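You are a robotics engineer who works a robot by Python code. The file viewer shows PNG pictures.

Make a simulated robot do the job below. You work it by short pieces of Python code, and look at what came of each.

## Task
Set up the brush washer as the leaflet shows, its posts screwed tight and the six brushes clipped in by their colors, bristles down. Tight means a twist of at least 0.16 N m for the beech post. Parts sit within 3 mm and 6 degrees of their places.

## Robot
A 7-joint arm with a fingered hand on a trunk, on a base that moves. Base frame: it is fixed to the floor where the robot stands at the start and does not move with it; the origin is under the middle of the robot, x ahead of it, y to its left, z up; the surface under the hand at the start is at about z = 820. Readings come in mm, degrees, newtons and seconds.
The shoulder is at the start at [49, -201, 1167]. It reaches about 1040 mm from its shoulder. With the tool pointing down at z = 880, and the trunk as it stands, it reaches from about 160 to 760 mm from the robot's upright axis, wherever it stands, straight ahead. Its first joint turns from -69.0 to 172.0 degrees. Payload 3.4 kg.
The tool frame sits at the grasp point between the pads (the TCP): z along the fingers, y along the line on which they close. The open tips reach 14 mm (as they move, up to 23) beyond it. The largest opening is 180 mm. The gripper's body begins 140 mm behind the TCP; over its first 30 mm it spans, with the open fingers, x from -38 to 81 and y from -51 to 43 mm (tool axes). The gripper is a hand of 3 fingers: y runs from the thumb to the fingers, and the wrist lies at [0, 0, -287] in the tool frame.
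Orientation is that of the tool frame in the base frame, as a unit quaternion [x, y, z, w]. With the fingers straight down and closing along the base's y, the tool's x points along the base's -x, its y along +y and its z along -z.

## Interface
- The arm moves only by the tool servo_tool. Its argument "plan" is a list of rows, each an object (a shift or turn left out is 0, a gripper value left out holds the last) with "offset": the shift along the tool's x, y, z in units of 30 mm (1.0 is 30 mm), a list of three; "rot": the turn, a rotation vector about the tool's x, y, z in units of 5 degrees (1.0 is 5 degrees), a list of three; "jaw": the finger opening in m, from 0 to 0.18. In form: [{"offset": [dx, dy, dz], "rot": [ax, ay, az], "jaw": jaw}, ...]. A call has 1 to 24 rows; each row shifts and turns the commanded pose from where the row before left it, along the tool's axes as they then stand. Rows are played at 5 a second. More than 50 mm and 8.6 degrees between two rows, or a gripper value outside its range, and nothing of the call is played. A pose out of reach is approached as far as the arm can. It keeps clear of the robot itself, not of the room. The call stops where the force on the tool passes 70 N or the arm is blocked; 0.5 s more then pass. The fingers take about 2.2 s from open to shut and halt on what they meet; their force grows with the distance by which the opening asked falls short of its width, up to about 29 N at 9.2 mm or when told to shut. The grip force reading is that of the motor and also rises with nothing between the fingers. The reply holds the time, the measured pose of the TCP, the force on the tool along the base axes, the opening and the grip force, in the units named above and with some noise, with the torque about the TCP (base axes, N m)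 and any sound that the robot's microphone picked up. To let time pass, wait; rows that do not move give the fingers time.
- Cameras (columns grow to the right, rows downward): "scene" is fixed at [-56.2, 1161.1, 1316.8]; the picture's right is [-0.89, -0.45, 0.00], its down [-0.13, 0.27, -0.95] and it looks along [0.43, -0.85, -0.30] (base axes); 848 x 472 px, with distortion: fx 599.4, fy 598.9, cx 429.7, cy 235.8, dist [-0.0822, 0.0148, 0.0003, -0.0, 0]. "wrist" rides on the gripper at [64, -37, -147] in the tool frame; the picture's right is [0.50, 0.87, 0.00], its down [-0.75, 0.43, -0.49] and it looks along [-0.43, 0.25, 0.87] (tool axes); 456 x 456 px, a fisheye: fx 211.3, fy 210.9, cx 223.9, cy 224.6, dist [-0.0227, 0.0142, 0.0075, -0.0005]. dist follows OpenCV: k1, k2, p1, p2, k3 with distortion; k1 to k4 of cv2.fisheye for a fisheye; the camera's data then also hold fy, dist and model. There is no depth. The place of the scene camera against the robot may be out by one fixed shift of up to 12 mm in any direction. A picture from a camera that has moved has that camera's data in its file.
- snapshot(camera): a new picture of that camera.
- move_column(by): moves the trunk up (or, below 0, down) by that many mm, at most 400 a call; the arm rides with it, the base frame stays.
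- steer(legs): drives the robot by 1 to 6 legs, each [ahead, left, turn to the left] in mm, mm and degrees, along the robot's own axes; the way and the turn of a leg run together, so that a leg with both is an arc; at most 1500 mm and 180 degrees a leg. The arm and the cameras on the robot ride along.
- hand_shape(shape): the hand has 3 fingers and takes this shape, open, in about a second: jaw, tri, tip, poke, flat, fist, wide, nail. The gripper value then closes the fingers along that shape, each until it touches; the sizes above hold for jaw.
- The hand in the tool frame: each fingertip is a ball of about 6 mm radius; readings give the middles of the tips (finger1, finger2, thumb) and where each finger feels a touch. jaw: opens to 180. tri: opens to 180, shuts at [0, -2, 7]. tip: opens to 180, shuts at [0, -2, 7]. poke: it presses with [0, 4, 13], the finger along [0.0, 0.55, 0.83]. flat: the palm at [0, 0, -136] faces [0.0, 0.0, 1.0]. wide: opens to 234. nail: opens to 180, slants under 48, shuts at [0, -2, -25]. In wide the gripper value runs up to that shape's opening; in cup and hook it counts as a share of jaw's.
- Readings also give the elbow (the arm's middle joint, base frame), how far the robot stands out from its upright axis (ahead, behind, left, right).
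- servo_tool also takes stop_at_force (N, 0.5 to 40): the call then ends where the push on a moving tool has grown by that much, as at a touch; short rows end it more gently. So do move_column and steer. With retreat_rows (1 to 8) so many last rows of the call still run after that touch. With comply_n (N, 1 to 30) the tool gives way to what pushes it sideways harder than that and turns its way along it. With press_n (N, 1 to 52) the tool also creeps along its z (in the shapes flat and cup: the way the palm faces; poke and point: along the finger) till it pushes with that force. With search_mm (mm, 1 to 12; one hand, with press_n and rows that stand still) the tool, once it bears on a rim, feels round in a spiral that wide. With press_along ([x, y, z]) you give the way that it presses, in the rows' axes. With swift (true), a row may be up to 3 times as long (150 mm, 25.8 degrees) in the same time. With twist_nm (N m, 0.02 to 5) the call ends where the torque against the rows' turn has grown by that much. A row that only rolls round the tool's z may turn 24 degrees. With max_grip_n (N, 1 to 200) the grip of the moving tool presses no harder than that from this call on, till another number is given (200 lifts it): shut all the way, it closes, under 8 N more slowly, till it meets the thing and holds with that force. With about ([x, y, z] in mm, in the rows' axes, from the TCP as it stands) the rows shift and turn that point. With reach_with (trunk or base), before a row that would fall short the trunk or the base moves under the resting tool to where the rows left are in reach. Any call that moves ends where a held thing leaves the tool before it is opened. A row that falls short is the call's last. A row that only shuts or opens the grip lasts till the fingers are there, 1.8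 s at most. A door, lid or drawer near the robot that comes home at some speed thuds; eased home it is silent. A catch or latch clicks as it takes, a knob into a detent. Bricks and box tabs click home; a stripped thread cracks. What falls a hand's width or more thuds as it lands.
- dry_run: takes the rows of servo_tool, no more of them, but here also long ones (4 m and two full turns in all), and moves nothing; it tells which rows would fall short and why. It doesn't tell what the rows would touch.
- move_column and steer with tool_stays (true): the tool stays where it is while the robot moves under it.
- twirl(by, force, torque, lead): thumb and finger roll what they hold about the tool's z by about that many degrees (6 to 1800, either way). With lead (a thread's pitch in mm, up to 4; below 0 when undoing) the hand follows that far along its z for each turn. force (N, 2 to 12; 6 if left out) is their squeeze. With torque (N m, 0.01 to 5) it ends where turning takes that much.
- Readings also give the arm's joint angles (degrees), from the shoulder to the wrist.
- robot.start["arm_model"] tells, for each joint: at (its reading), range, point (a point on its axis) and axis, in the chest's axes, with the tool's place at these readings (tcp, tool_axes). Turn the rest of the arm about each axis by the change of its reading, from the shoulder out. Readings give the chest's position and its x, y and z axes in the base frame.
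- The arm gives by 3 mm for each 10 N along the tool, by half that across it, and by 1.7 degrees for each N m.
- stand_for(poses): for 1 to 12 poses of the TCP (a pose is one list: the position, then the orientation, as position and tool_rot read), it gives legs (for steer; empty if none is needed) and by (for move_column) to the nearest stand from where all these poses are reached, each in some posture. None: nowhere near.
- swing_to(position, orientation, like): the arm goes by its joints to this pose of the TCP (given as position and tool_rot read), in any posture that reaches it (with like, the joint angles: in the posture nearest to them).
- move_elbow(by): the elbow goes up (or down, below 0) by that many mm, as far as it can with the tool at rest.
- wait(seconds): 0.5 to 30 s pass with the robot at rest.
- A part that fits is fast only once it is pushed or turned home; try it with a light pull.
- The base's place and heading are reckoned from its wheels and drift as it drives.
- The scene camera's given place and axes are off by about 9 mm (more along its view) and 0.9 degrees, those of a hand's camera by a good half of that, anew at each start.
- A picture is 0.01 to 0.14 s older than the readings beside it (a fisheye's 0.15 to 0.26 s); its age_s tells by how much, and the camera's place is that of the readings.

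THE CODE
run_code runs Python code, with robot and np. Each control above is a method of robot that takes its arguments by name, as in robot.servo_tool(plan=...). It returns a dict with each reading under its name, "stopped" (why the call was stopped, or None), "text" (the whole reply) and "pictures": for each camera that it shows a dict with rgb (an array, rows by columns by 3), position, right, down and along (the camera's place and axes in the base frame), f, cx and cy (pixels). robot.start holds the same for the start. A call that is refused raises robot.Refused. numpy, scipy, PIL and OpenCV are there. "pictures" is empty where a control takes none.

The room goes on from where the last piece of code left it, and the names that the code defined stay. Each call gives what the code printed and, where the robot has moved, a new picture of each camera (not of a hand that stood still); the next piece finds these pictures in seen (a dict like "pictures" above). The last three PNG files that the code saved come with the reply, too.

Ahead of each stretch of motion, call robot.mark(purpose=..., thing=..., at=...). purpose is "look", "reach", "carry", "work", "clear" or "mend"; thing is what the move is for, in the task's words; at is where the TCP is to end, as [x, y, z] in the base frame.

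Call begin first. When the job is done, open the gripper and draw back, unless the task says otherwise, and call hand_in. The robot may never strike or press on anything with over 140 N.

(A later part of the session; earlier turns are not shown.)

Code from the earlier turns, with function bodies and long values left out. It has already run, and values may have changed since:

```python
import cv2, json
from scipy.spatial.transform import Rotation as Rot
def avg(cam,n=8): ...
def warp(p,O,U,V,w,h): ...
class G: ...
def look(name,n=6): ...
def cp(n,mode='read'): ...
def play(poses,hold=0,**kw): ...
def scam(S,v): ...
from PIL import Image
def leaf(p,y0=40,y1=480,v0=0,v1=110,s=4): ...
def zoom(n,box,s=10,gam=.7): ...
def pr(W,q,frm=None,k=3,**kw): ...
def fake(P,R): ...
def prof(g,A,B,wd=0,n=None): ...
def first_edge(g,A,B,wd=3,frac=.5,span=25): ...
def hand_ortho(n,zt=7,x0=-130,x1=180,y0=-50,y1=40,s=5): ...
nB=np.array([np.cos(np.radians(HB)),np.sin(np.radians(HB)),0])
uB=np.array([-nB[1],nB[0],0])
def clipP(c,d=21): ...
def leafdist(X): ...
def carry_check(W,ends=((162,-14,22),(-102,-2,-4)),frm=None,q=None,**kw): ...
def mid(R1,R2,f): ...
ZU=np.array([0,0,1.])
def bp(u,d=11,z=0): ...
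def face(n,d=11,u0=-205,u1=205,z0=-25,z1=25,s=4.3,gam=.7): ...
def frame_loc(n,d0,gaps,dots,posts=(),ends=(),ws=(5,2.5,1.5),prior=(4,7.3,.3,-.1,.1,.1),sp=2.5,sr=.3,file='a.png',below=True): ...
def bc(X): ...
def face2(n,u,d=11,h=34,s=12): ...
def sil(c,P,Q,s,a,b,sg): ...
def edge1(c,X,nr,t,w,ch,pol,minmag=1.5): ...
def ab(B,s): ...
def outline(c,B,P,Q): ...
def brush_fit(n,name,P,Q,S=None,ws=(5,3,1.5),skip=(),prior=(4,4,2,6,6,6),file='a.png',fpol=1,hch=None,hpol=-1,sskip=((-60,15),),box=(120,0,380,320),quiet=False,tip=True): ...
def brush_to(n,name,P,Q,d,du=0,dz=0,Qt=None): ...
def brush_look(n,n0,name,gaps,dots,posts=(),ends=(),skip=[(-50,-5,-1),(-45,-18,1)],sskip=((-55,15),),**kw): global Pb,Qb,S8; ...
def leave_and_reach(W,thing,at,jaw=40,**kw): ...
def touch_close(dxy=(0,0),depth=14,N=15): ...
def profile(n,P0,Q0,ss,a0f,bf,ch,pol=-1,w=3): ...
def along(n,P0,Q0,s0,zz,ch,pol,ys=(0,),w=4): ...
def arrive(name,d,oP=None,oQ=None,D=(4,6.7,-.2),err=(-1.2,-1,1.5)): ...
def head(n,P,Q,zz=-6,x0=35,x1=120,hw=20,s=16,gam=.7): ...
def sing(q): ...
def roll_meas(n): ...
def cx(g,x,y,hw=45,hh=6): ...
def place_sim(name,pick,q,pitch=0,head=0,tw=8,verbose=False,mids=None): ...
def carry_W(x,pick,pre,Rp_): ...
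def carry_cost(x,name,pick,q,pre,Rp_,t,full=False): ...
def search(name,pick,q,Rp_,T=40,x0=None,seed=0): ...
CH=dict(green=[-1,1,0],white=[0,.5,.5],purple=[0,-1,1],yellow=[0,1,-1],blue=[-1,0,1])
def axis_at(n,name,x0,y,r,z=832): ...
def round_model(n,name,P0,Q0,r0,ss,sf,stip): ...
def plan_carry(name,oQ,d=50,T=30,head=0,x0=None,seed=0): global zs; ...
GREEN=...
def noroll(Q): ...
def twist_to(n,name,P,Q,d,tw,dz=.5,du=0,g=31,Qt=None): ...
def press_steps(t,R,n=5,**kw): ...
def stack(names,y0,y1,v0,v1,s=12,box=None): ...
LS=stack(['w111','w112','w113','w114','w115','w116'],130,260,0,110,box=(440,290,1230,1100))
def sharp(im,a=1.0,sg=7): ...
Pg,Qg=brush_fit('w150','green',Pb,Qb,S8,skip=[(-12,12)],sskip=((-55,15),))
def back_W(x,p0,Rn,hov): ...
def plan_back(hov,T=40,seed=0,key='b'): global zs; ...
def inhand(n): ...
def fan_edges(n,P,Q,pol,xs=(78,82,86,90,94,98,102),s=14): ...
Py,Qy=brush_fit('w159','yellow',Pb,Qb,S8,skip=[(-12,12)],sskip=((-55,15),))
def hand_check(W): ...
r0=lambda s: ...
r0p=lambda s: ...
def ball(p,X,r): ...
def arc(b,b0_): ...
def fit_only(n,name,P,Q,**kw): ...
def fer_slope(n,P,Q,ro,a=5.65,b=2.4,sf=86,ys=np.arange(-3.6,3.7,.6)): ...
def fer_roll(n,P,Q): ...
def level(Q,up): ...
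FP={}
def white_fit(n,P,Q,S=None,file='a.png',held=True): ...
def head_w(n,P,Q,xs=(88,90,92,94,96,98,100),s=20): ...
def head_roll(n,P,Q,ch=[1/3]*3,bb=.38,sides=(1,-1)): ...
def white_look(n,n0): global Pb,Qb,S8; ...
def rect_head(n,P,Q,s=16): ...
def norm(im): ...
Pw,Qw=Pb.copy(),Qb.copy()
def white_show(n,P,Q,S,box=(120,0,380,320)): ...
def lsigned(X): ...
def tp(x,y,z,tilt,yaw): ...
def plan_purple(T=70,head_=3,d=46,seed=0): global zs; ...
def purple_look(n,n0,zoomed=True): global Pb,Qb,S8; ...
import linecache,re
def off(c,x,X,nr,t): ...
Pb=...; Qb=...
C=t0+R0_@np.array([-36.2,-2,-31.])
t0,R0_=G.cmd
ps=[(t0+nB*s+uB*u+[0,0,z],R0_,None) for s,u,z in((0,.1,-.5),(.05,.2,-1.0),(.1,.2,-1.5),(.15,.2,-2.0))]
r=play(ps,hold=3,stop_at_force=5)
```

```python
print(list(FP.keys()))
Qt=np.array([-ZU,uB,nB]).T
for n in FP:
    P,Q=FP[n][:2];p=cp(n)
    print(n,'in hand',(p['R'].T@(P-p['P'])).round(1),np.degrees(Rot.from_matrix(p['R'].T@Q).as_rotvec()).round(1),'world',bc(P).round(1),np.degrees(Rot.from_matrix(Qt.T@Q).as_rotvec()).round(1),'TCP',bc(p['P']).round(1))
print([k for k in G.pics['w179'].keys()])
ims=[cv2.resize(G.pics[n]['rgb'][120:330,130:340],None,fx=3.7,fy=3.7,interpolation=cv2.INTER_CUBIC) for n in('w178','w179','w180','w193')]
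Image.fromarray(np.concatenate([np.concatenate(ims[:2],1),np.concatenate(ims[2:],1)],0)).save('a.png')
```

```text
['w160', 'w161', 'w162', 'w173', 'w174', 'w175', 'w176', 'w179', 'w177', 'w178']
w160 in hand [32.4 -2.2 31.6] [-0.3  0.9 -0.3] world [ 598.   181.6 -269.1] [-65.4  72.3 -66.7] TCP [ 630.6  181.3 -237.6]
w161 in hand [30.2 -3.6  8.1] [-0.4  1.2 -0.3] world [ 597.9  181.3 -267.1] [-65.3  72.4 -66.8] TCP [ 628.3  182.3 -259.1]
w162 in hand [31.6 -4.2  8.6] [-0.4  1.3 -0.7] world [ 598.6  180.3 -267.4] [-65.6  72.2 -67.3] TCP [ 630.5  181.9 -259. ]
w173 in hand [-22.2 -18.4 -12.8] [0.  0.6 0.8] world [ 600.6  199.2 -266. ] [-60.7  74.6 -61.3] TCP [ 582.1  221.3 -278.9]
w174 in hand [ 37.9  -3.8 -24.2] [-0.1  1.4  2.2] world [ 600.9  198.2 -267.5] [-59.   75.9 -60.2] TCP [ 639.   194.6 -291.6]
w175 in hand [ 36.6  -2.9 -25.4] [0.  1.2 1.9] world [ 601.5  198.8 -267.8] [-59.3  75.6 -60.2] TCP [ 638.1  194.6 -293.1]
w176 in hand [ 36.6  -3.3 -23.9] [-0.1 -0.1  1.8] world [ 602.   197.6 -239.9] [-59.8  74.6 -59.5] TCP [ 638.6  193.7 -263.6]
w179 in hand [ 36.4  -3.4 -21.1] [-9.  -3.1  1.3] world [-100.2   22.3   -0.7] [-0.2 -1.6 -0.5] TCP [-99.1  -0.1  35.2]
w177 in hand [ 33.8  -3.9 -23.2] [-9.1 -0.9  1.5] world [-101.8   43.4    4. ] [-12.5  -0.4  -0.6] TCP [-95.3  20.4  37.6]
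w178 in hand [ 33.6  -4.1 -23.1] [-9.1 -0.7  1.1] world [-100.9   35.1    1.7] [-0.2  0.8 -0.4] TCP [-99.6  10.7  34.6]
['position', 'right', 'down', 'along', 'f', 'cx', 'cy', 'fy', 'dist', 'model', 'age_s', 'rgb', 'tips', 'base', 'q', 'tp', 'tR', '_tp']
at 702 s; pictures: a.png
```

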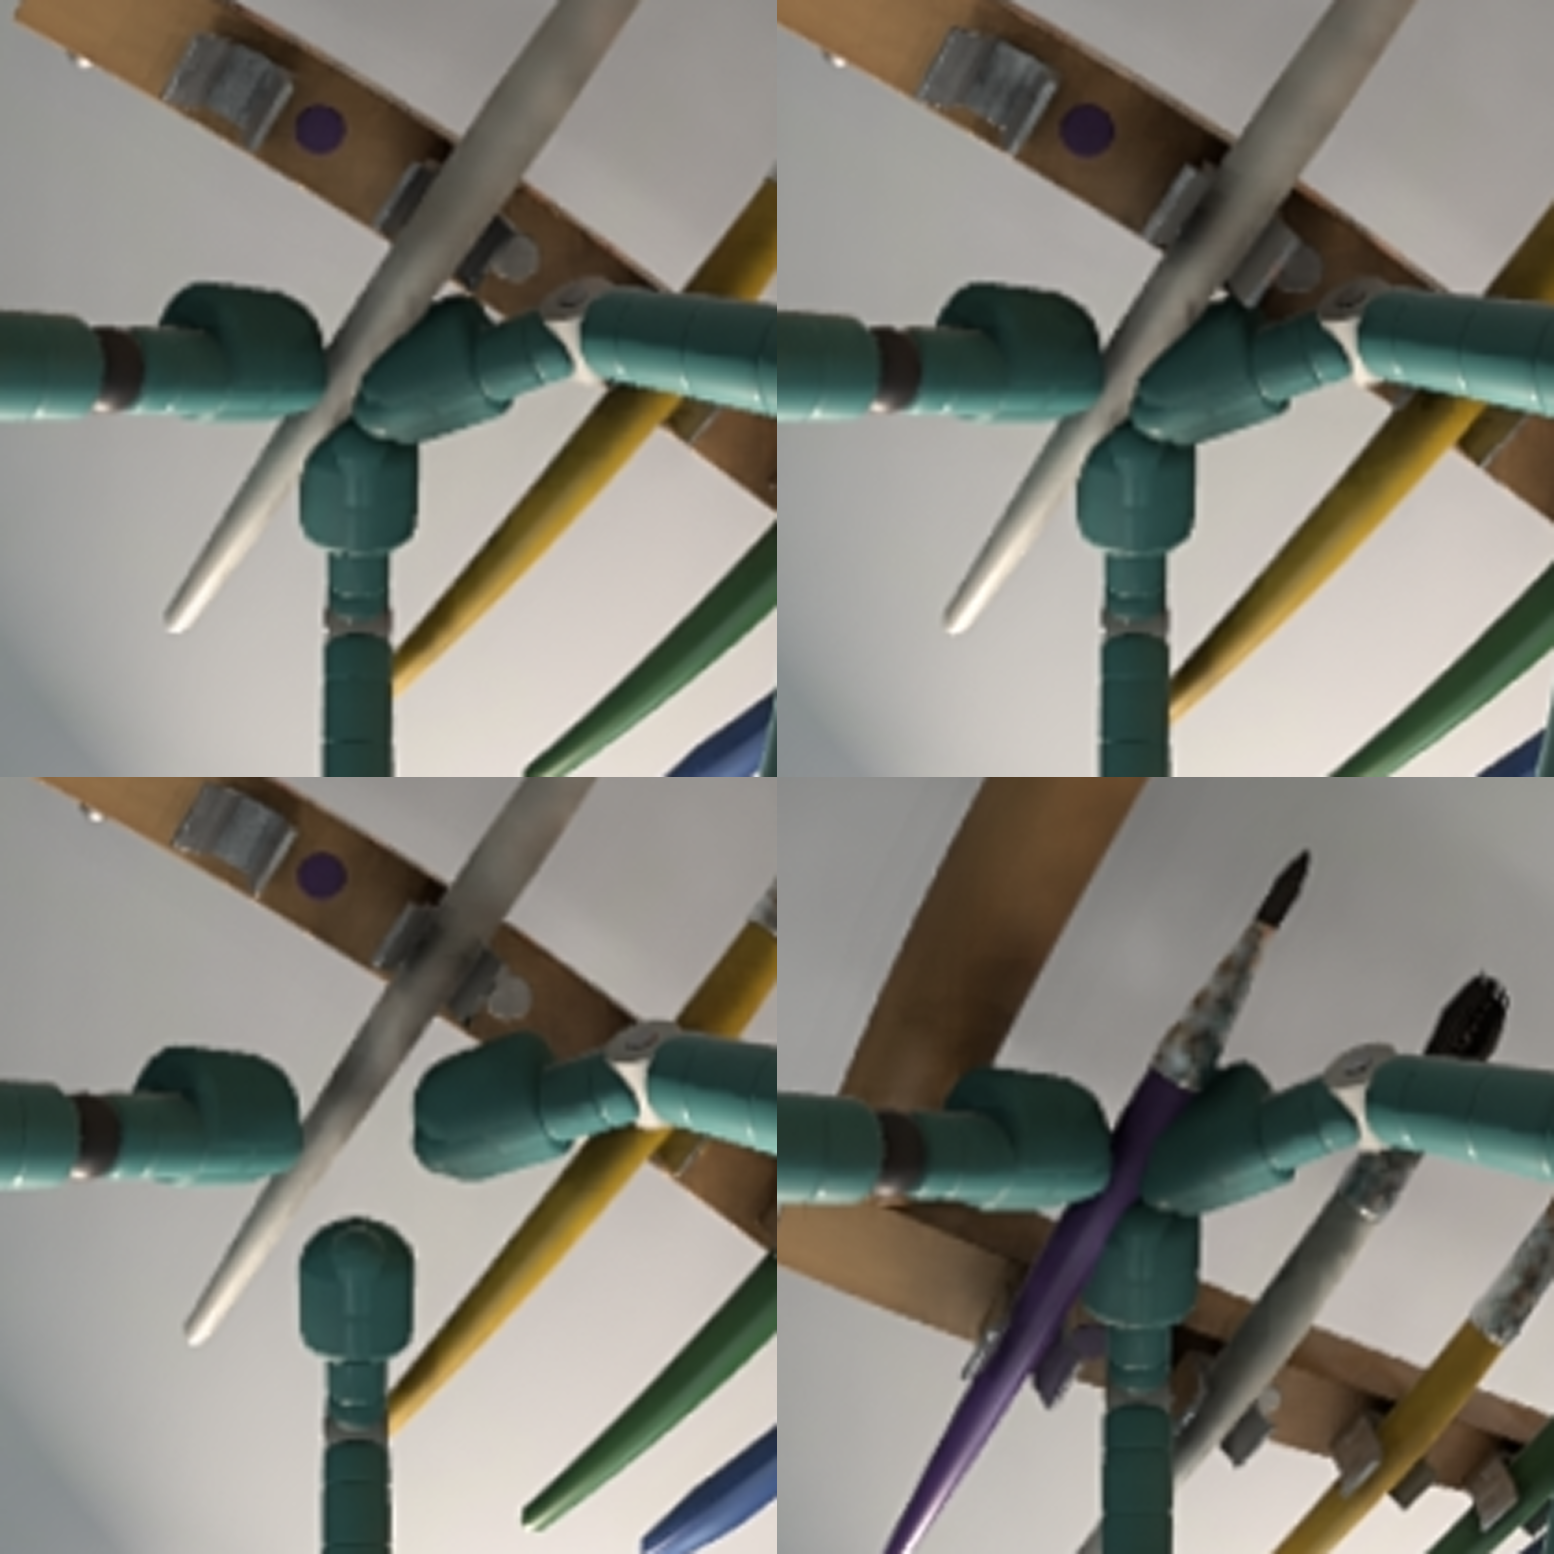

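```python
print('green',bc(Pg).round(1),'yellow',bc(Py).round(1),'white',bc(Pw).round(1),'purple',bc(Pb).round(1))
ims=[cv2.resize(G.pics[n]['rgb'][0:130,250:370],None,fx=6,fy=6,interpolation=cv2.INTER_CUBIC) for n in('w178','w179')]
for im in ims:
    for k in range(0,780,60): im[k,:,1]=160
    for k in range(0,720,60): im[:,k,1]=160
Image.fromarray(np.concatenate(ims,1)).save('a.png')
# centre lines of the handles in the scene picture against the models
S30=avg('scene',30);c=scam(S30,G.sv)
for nm,P,Q,ch in(('green',Pg,Qg,CH['green']),('yellow',Py,Qy,CH['yellow']),('white',Pw,Qw,[1/3]*3),('purple',Pb,Qb,CH['purple'])):
    v=P-c['position'];v/=np.linalg.norm(v);side=np.cross(v,Q[:,0]);side/=np.linalg.norm(side)
    if side@nB>0: side=-side
    s=4;im=warp(c,P+Q[:,0]*-100-side*10,Q[:,0]/s,side/s,75*s,20*s).astype(float)@np.array(ch,float)
    o=[]
    for a in range(0,75,15):
        f=im[:,a*s:(a+15)*s].mean(1);f=f-np.linspace(f[0],f[-1],len(f));f=f*np.sign(f[np.argmax(abs(f))]);f=np.clip(f-.35*f.max(),0,None);o.append((f@np.arange(len(f)))/f.sum()/s-10)
    k=np.polyfit(np.arange(-92.5,-25,15),o,1)
    print(nm,np.round(o,2),'at clip',k[1].round(2),'side.(u,d)',(side@uB).round(2),(-side@nB).round(2))
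for n in('w178','w179','w180'): print(n,G.pics[n]['tips'])
ims=[]
for n in('w179','w180'):
    ims.append(cv2.resize(G.pics[n]['rgb'][115:175,160:230],None,fx=11,fy=11,interpolation=cv2.INTER_CUBIC))
Image.fromarray(np.concatenate(ims,1)).save('b.png')
```

```text
green [ 7.8 25.8 -3.1] yellow [-48.4  23.8   1.2] white [-100.2   22.3   -0.7] purple [-145.5   22.5   -3.6]
green [-0.13 -0.29 -0.61 -0.76 -0.68] at clip -1.14 side.(u,d) -0.44 0.9
yellow [-1.56 -1.47 -1.56 -1.42 -1.34] at clip -1.26 side.(u,d) -0.42 0.91
white [-1.66 -1.4  -1.16 -0.99 -0.49] at clip 0.01 side.(u,d) -0.41 0.91
purple [-2.95 -2.87 -2.69 -2.43 -2.27] at clip -1.89 side.(u,d) -0.4 0.91
w178 [[  2.8   3.7 -24.7]
 [ -6.7   4.3 -26.3]
 [ -0.1 -13.5 -26.6]]
w179 [[  2.8   3.7 -24.7]
 [ -6.7   4.3 -26.3]
 [ -0.1 -13.5 -26.6]]
w180 [[ 14.9   9.1 -24. ]
 [-15.1   9.8 -24.3]
 [ -0.3 -18.2 -25.4]]
at 702 s; pictures: a.png, b.png
```

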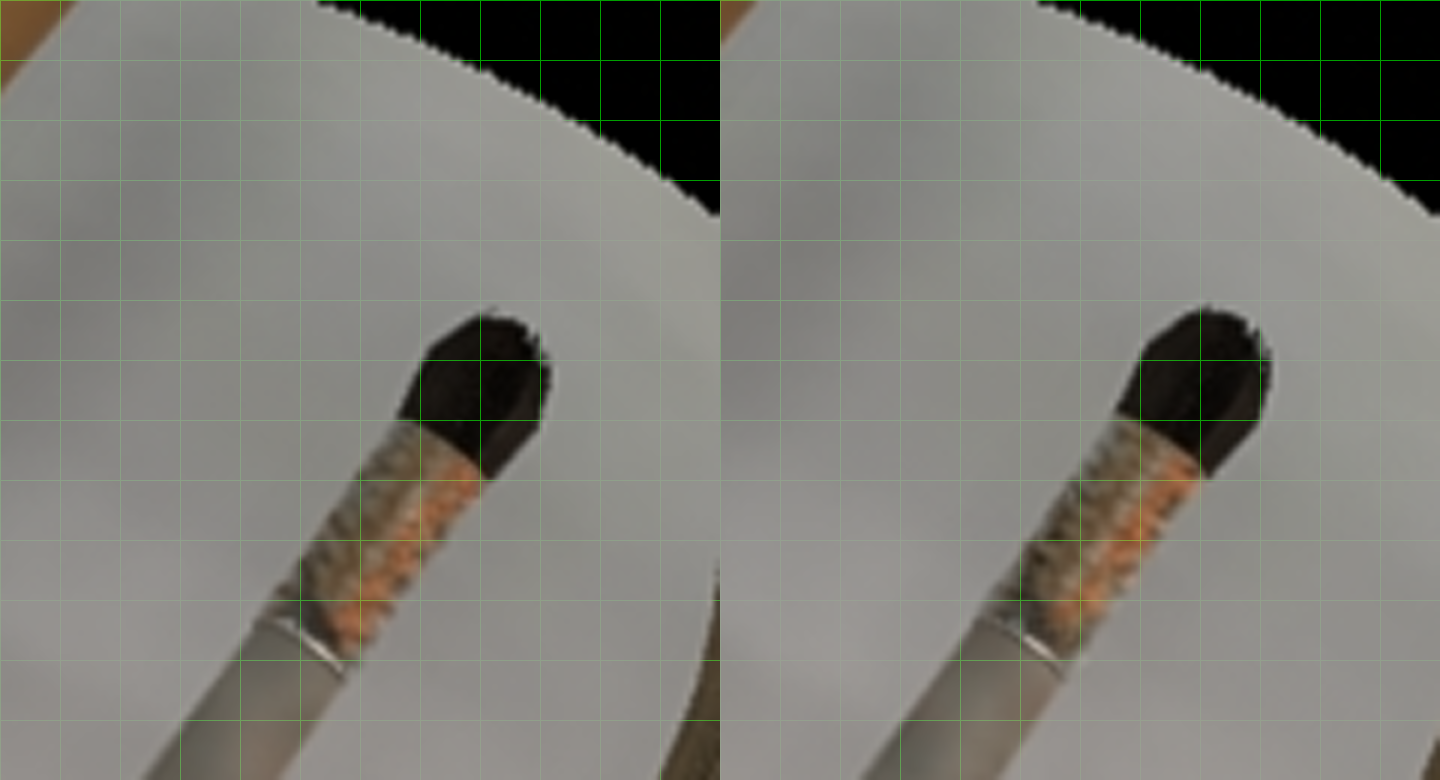

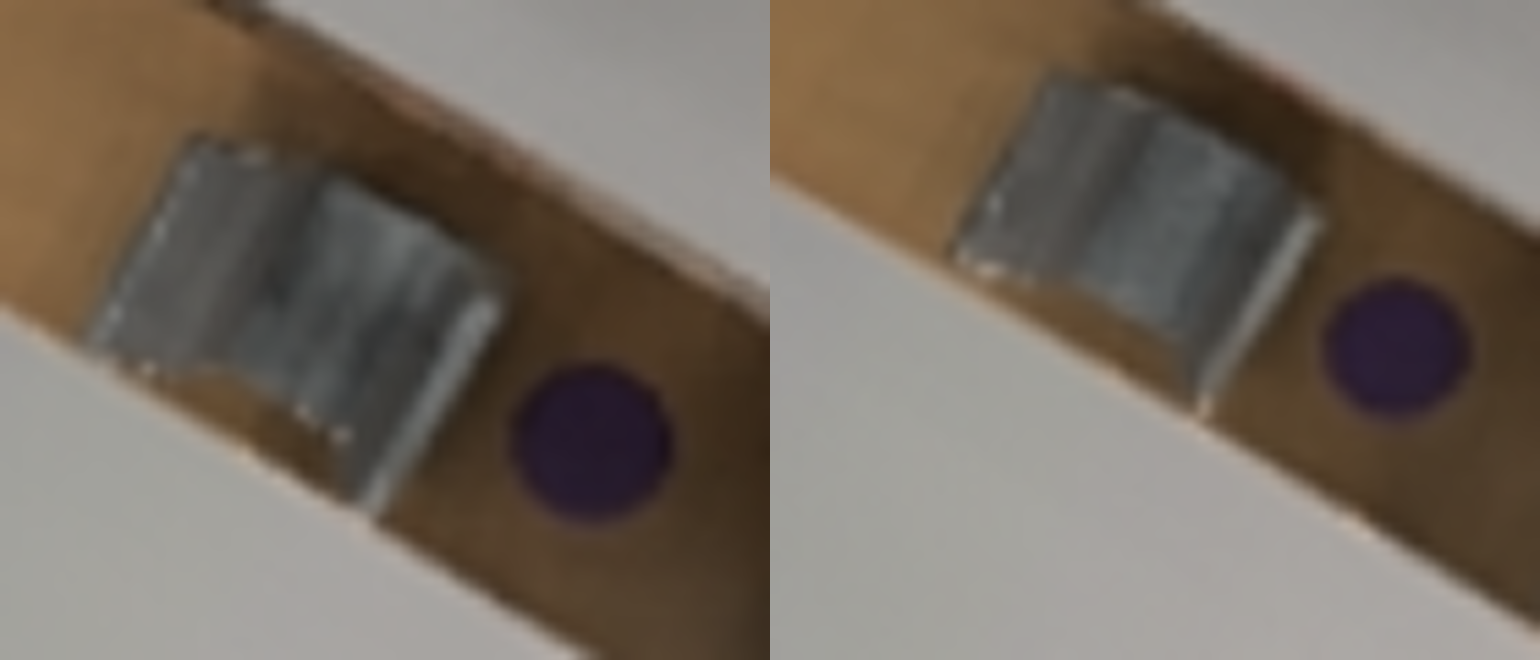

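```python
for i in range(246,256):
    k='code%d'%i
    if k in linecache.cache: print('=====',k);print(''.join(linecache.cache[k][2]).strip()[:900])
oP_keep,oQ_keep=G.oP.copy(),G.oQ.copy()
print(GREEN)
P,Q=Pg.copy(),Qg.copy()
for i in list(range(150,133,-1)):
    n='w%d'%i
    try:
        p=cp(n)
        if i<149: P,Q=p['P']+p['R']@G.oP,p['R']@G.oQ
        P,Q=brush_fit(n,'green',P,Q,None,skip=[(-12,12)],file=None)
    except Exception as e: print(n,'ERR',e)
G.oP,G.oQ=oP_keep,oQ_keep
```

```text
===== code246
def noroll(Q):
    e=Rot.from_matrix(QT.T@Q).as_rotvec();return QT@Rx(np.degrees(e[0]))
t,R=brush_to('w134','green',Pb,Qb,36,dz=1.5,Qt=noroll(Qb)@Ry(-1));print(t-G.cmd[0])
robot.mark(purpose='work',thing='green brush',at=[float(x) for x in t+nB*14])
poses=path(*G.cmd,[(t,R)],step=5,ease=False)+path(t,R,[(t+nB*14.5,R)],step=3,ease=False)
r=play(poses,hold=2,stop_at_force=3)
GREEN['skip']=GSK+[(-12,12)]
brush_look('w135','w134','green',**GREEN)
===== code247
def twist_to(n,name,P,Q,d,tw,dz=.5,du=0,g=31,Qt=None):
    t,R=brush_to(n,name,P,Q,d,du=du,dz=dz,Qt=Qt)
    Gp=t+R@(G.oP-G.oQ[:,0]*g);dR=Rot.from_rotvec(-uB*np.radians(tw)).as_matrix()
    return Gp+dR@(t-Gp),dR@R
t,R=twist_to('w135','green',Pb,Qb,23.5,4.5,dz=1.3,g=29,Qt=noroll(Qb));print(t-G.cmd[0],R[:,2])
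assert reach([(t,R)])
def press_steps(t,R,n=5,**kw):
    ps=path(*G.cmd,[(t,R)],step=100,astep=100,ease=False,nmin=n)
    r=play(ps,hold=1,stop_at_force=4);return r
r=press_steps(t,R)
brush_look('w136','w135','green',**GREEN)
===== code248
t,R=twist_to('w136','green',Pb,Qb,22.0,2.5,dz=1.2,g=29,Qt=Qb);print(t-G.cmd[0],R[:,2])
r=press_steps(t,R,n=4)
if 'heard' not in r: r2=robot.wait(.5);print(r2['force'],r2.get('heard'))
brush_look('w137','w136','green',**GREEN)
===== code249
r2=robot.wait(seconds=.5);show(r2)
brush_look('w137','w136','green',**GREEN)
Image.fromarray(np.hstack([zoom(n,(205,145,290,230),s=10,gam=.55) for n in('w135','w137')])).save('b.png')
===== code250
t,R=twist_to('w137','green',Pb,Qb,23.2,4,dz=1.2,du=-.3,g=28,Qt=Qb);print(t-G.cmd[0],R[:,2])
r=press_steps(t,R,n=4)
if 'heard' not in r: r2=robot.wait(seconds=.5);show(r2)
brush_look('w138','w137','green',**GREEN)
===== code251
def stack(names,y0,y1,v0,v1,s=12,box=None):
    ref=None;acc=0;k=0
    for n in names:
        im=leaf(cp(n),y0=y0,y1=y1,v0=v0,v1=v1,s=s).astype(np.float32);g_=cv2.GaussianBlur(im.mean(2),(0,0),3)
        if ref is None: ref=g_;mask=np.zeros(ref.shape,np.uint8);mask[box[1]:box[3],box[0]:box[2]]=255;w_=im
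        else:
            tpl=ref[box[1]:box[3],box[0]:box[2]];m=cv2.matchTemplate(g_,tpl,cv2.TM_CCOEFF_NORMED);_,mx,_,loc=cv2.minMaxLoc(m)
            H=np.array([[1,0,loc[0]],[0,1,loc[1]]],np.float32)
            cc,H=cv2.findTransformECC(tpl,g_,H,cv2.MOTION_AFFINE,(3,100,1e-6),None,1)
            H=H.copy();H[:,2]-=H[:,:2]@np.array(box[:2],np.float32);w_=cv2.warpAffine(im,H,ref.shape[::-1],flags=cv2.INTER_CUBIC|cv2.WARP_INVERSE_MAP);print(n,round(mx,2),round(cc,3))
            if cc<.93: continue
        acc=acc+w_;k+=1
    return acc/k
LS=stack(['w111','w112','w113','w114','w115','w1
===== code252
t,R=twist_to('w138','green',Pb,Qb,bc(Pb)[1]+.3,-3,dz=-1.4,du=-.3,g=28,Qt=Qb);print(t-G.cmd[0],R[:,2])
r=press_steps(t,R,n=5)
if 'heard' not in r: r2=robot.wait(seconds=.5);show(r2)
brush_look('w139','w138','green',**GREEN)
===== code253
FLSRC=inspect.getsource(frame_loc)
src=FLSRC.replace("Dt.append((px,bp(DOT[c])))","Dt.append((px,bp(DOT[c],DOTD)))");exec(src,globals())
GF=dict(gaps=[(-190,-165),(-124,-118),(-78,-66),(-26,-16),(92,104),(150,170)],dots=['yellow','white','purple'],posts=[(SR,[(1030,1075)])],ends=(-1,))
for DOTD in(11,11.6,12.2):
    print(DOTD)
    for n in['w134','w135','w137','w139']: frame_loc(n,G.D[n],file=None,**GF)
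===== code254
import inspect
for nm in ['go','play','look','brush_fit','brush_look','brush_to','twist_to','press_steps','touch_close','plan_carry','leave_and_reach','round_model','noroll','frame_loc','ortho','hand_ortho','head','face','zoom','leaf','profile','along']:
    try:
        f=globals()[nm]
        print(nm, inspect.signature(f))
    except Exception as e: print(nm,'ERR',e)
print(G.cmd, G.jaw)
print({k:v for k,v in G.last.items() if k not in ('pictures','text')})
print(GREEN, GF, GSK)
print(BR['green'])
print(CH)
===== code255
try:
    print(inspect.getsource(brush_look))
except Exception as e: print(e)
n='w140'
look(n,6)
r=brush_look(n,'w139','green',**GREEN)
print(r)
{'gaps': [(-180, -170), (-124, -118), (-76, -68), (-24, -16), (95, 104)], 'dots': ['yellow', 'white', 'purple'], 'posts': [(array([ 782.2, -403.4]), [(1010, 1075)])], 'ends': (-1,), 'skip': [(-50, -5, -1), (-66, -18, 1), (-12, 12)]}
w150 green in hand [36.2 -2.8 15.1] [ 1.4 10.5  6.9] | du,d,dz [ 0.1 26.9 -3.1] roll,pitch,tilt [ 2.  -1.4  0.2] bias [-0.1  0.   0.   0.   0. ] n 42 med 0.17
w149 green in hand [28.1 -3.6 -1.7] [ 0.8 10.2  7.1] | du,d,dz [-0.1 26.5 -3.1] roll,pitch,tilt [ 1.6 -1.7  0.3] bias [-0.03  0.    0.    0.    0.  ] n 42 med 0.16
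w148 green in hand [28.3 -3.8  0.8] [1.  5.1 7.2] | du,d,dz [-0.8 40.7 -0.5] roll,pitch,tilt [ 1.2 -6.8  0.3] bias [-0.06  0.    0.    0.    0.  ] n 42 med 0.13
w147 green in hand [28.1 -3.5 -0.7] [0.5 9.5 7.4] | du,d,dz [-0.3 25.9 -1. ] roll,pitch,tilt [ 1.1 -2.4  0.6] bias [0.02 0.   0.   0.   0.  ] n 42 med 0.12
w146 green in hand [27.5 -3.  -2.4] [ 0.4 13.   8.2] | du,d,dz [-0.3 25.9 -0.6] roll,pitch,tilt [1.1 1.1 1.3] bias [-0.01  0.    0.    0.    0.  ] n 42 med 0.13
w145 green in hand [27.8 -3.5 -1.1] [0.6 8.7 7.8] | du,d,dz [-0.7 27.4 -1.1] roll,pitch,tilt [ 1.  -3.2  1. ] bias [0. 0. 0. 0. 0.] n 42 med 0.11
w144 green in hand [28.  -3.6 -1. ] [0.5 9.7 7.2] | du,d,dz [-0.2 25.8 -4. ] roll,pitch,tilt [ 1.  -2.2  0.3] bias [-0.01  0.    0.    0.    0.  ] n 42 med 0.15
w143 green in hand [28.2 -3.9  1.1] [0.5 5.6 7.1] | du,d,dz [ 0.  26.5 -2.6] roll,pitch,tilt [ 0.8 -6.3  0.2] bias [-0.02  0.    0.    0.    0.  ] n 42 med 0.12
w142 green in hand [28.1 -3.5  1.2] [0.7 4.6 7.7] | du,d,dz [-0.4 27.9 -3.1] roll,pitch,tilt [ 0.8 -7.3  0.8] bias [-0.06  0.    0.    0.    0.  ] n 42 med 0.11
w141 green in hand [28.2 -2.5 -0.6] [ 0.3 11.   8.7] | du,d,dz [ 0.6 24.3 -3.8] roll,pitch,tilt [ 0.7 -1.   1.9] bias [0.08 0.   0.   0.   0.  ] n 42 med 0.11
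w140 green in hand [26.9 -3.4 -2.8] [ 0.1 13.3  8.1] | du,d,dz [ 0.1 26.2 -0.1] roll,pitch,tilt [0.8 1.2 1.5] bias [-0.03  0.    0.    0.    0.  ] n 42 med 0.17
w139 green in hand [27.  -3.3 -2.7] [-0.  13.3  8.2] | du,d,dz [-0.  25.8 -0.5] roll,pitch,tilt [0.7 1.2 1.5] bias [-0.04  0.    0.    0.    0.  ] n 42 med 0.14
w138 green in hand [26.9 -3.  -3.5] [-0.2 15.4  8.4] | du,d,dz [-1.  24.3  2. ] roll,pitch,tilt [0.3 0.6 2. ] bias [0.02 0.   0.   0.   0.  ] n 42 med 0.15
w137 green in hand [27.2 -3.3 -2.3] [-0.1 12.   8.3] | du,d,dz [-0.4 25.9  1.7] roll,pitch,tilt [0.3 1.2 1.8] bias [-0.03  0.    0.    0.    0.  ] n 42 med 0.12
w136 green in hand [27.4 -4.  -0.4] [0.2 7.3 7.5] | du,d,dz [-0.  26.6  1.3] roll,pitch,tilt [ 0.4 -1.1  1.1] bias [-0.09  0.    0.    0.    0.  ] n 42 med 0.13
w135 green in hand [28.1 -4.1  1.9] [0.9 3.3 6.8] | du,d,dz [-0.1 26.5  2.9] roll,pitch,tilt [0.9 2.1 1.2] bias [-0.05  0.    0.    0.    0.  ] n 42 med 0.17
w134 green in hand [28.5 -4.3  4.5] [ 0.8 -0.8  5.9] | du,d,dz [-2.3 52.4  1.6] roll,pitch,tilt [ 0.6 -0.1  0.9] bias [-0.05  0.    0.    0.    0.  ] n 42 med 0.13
at 702 s; pictures: none, as the robot has not moved
```

```python
_snap0=globals().get('_snap0') or robot.snapshot
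def avg(cam,n=8):
    acc=None;ps=[]
    for i in range(n):
        rr=robot.snapshot(camera=cam)
        if rr.get('heard'): print('HEARD in snapshot:',rr['heard'])
        p=rr['pictures'][cam]
        acc=p['rgb'].astype(float) if acc is None else acc+p['rgb']
        ps.append(p)
    q=dict(p); q['rgb']=np.clip(acc/n+.5,0,255).astype(np.uint8)
    for k in('position','right','down','along'): q[k]=np.mean([x[k] for x in ps],0)
    return q
t0,R0_=G.cmd
ps=[(t0-nB*s+[0,0,z],R0_,None) for s,z in((.8,0),(1.8,0),(3.2,.2),(6,.6),(10,1.1),(14,1.5),(17,1.6))]
robot.mark(purpose='mend',thing='purple brush',at=[float(x) for x in ps[-1][0]])
r=play(ps,hold=2,stop_at_force=2.8)
print(r.get('heard'))
look('w194',12);S8=avg('scene',12);purple_look('w194','w193')
```

```text
t 703.5 p [ 763.8 -364.9 1056. ] z [ 0.986  0.129 -0.103] y [-0.127  0.992  0.022] F [0.0, -0.2, 0.0] T [0.03, 0.02, -0.02] open 10.4 gf 25.2 stop None
   q [86.7, 70.9, -121.1, 65.1, -110.6, -30.3, 120.7] tips [[5.0, 4.3, -26.5], [-5.4, 4.0, -27.0], [0.5, -12.2, -27.6]] {'mean force': [-0.25, -0.22, -0.19], 'touch': [[4.9, 0.8, -26.3], [-5.0, 1.1, -27.1], [0.5, -9.8, -26.5]]}
   err [ 0.4  0.4 -0.3] [ 0.05 -0.33  0.15]
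None
w194 [ 764.4 -363.  1056.4]
w194 D [ 4.17  5.42  0.7  -0.22  0.03  0.13 -0.07  0.23] 4 21 0 med 0.11 dots []
white ferrule end [86.3 86.4 86.1] white end [106.6 106.5 106.3] yellow ferrule top [45.  45.  44.7]
w194 purple in hand [-36.3  -3.  -30.8] [-0.5 -4.2 -0.6] | du,d,dz [ 0.3 37.1 -2.6] roll,pitch,tilt [-3.9  1.9  0.4] bias [0.01 0.   0.26 0.89 0.  ] n 61 med 0.08
at 704 s; pictures: scene, wrist, a.png, b.png
```

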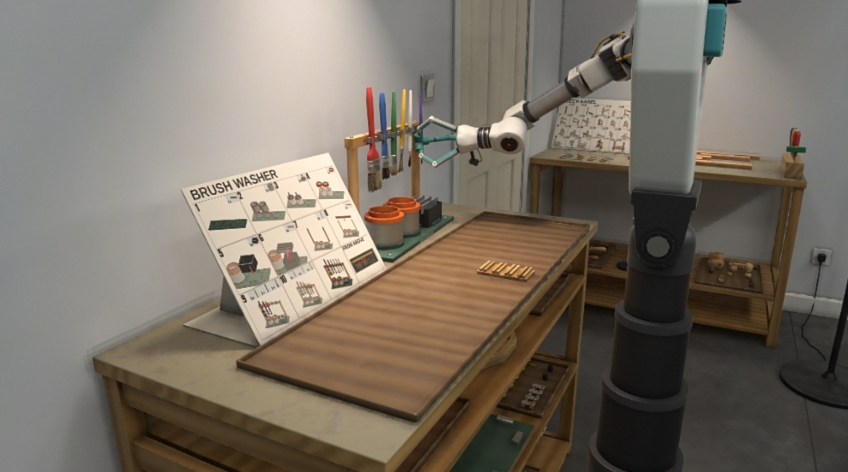

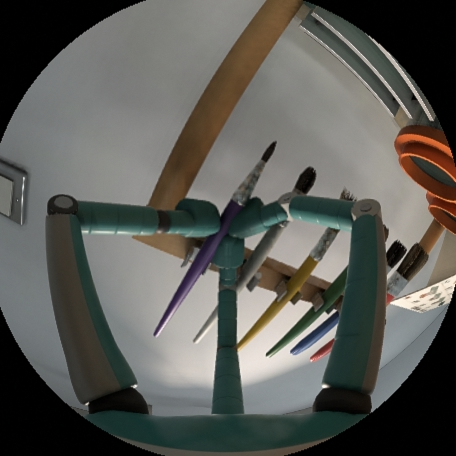

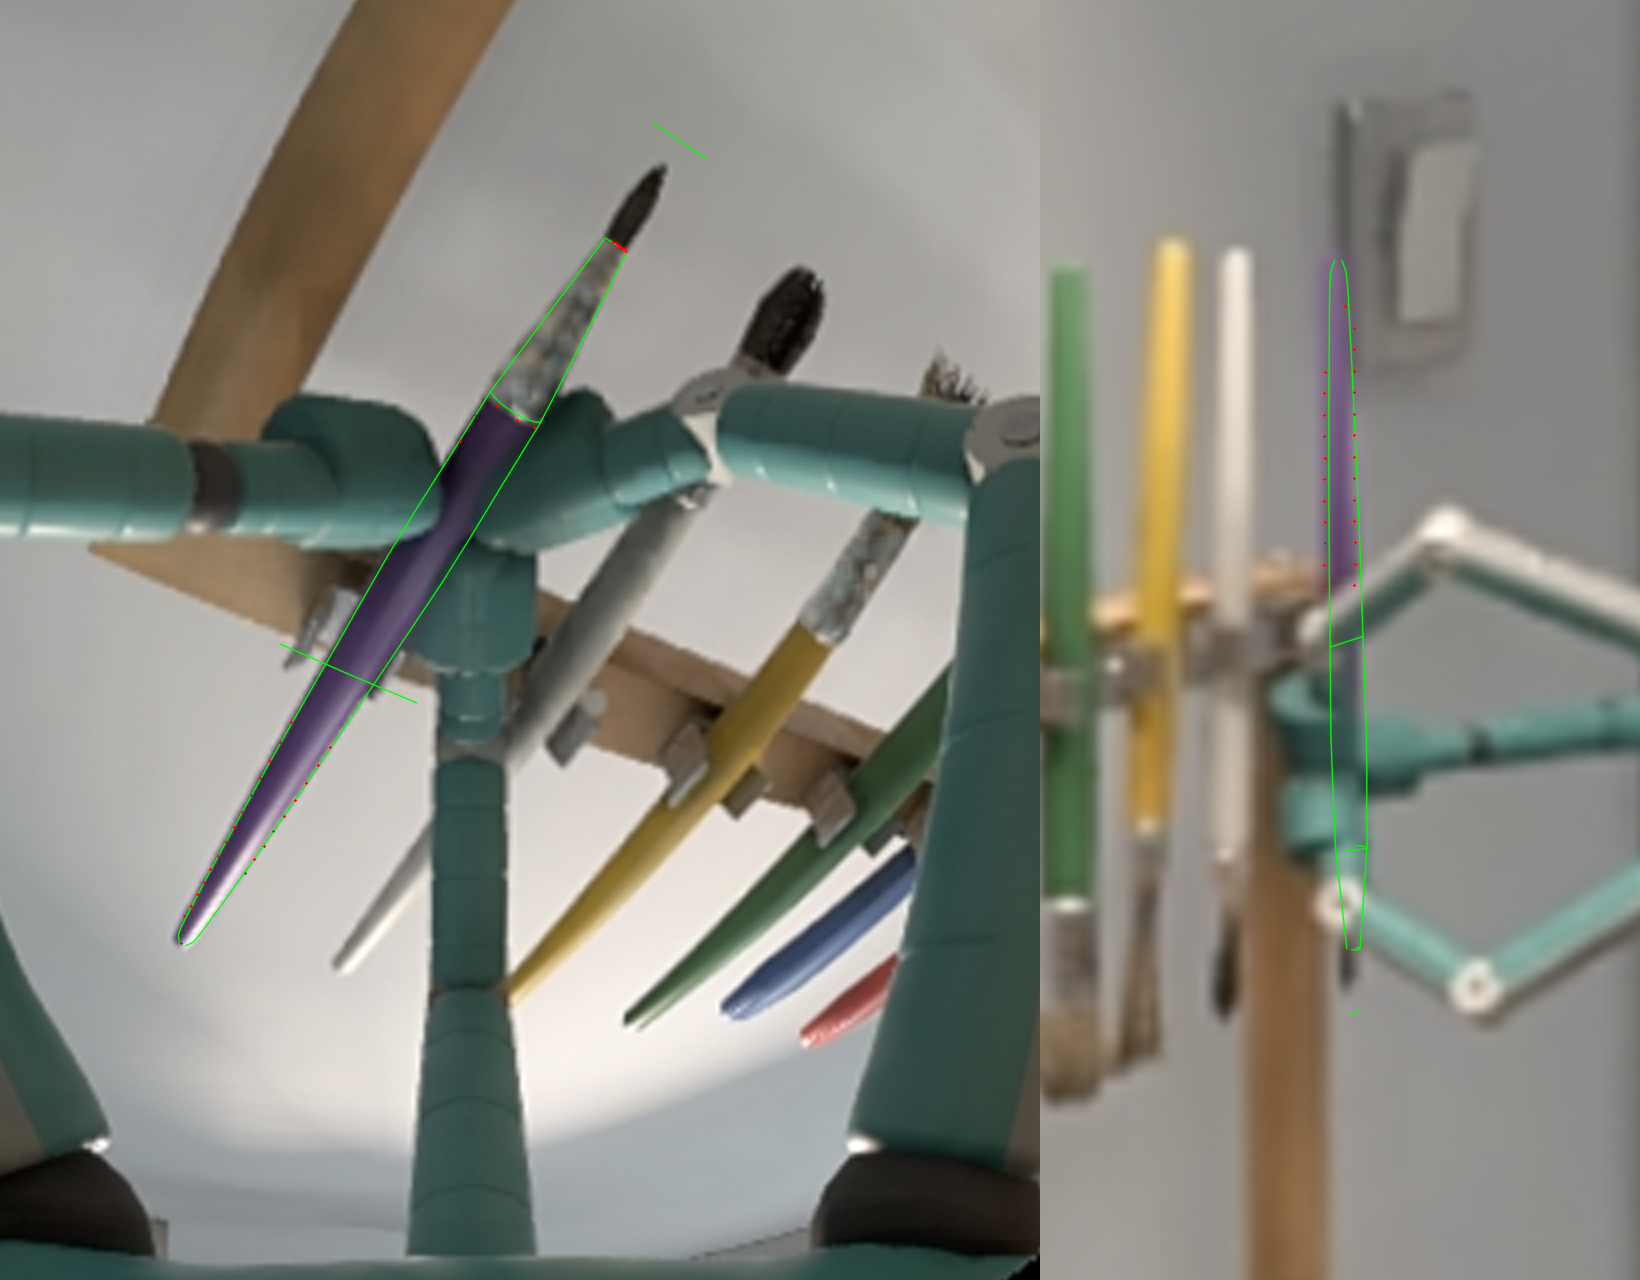

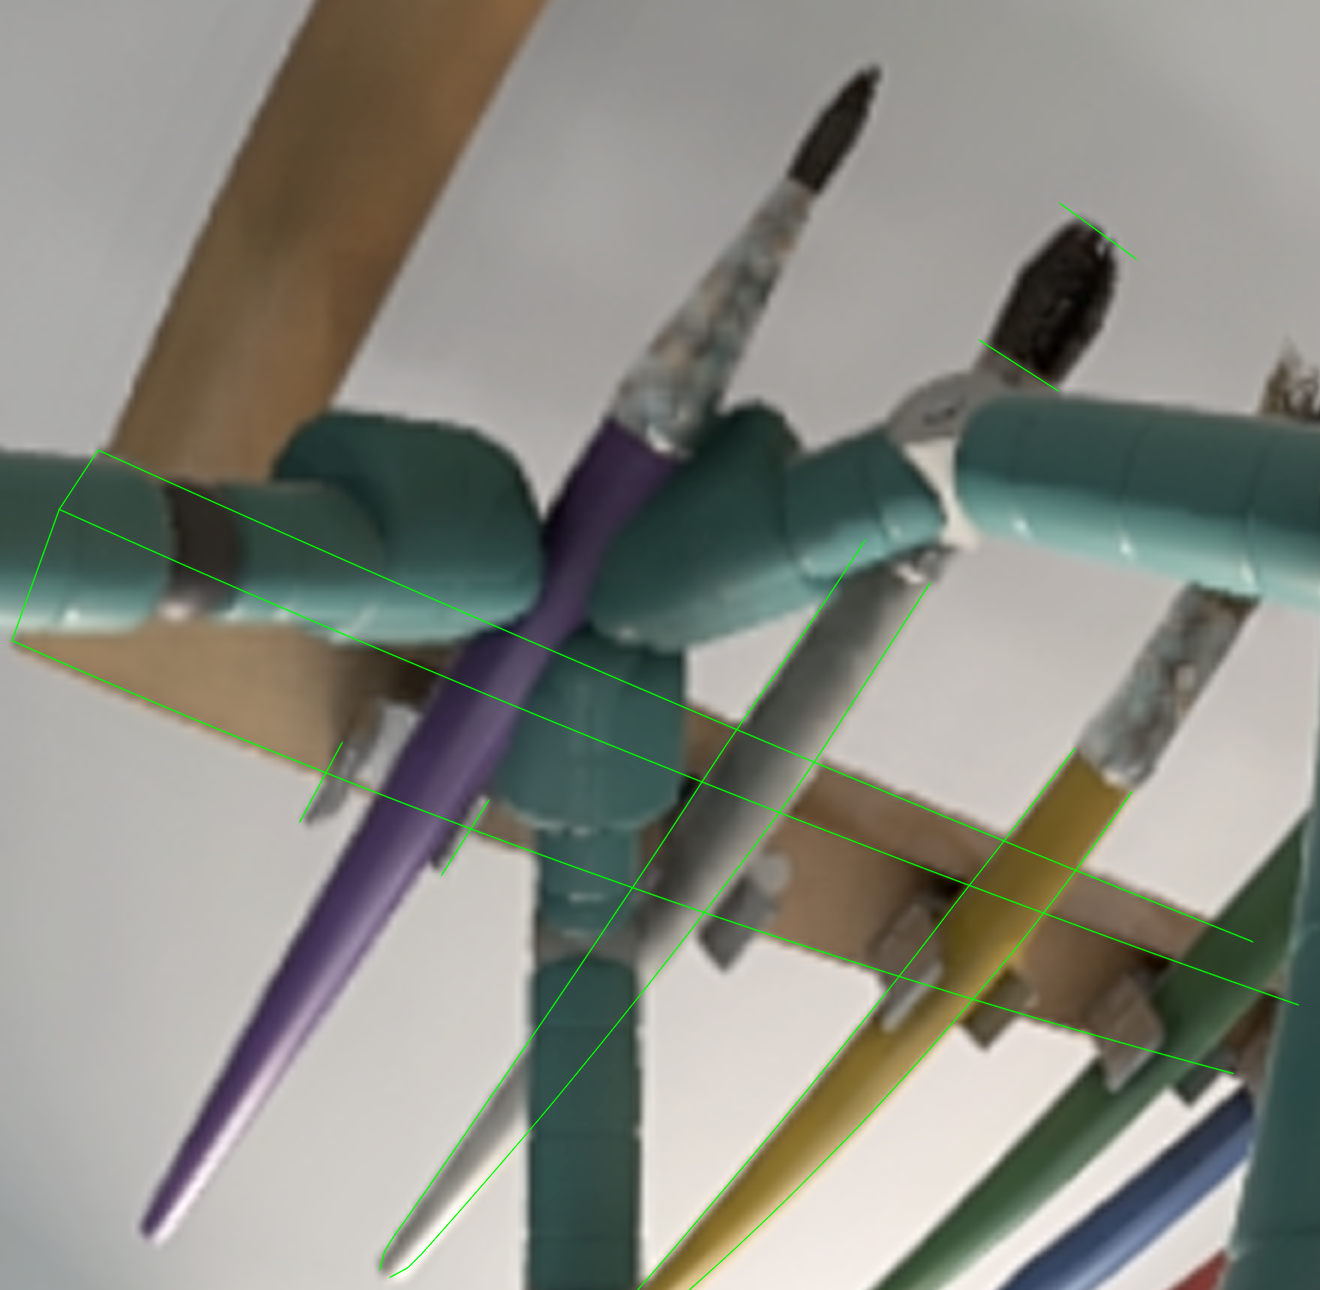

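```python
S30=avg('scene',40);c=scam(S30,G.sv)
ims=[];s=6
for nm,u,d in(('green',7.5,25.8),('yellow',-48.5,23.8),('white',-100.3,22.6),('purple',-145,36.5)):
    P=bp(u,d,0);Q={'green':Qg,'yellow':Qy,'white':Qw,'purple':Qb}[nm]
    v=P-c['position'];v/=np.linalg.norm(v);side=np.cross(v,Q[:,0]);side/=np.linalg.norm(side)
    row=[]
    for a in(-130,60):
        im=warp(c,P+Q[:,0]*a-side*14,Q[:,0]/s,side/s,65*s,28*s).astype(np.uint8).copy()
        for x in range(a,a+65,5):
            cv2.line(im,((x-a)*s,0),((x-a)*s,15),(0,255,0),1)
            if x%10==0: cv2.putText(im,str(x),((x-a)*s-10,28),0,.35,(0,255,0),1)
        row.append(im)
    ims.append(np.concatenate(row,1))
Image.fromarray(np.concatenate(ims,0)).resize((1560,1344),Image.BICUBIC).save('a.png')
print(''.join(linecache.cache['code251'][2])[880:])
print(LS.shape)
Image.fromarray(np.clip(LS,0,255).astype(np.uint8)).save('b.png')
```

```text
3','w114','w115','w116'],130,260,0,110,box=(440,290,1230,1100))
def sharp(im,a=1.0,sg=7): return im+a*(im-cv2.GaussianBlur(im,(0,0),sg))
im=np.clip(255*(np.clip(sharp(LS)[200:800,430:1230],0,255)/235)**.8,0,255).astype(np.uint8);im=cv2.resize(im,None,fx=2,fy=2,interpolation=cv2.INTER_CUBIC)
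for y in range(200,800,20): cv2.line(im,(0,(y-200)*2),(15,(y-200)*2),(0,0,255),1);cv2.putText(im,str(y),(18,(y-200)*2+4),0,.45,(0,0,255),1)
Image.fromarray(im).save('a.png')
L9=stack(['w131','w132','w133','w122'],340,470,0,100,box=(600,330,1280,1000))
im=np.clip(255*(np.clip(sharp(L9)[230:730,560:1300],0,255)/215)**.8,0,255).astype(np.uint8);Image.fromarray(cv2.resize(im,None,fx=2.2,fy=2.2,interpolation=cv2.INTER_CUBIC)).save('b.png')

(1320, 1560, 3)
at 704 s; pictures: a.png, b.png
```

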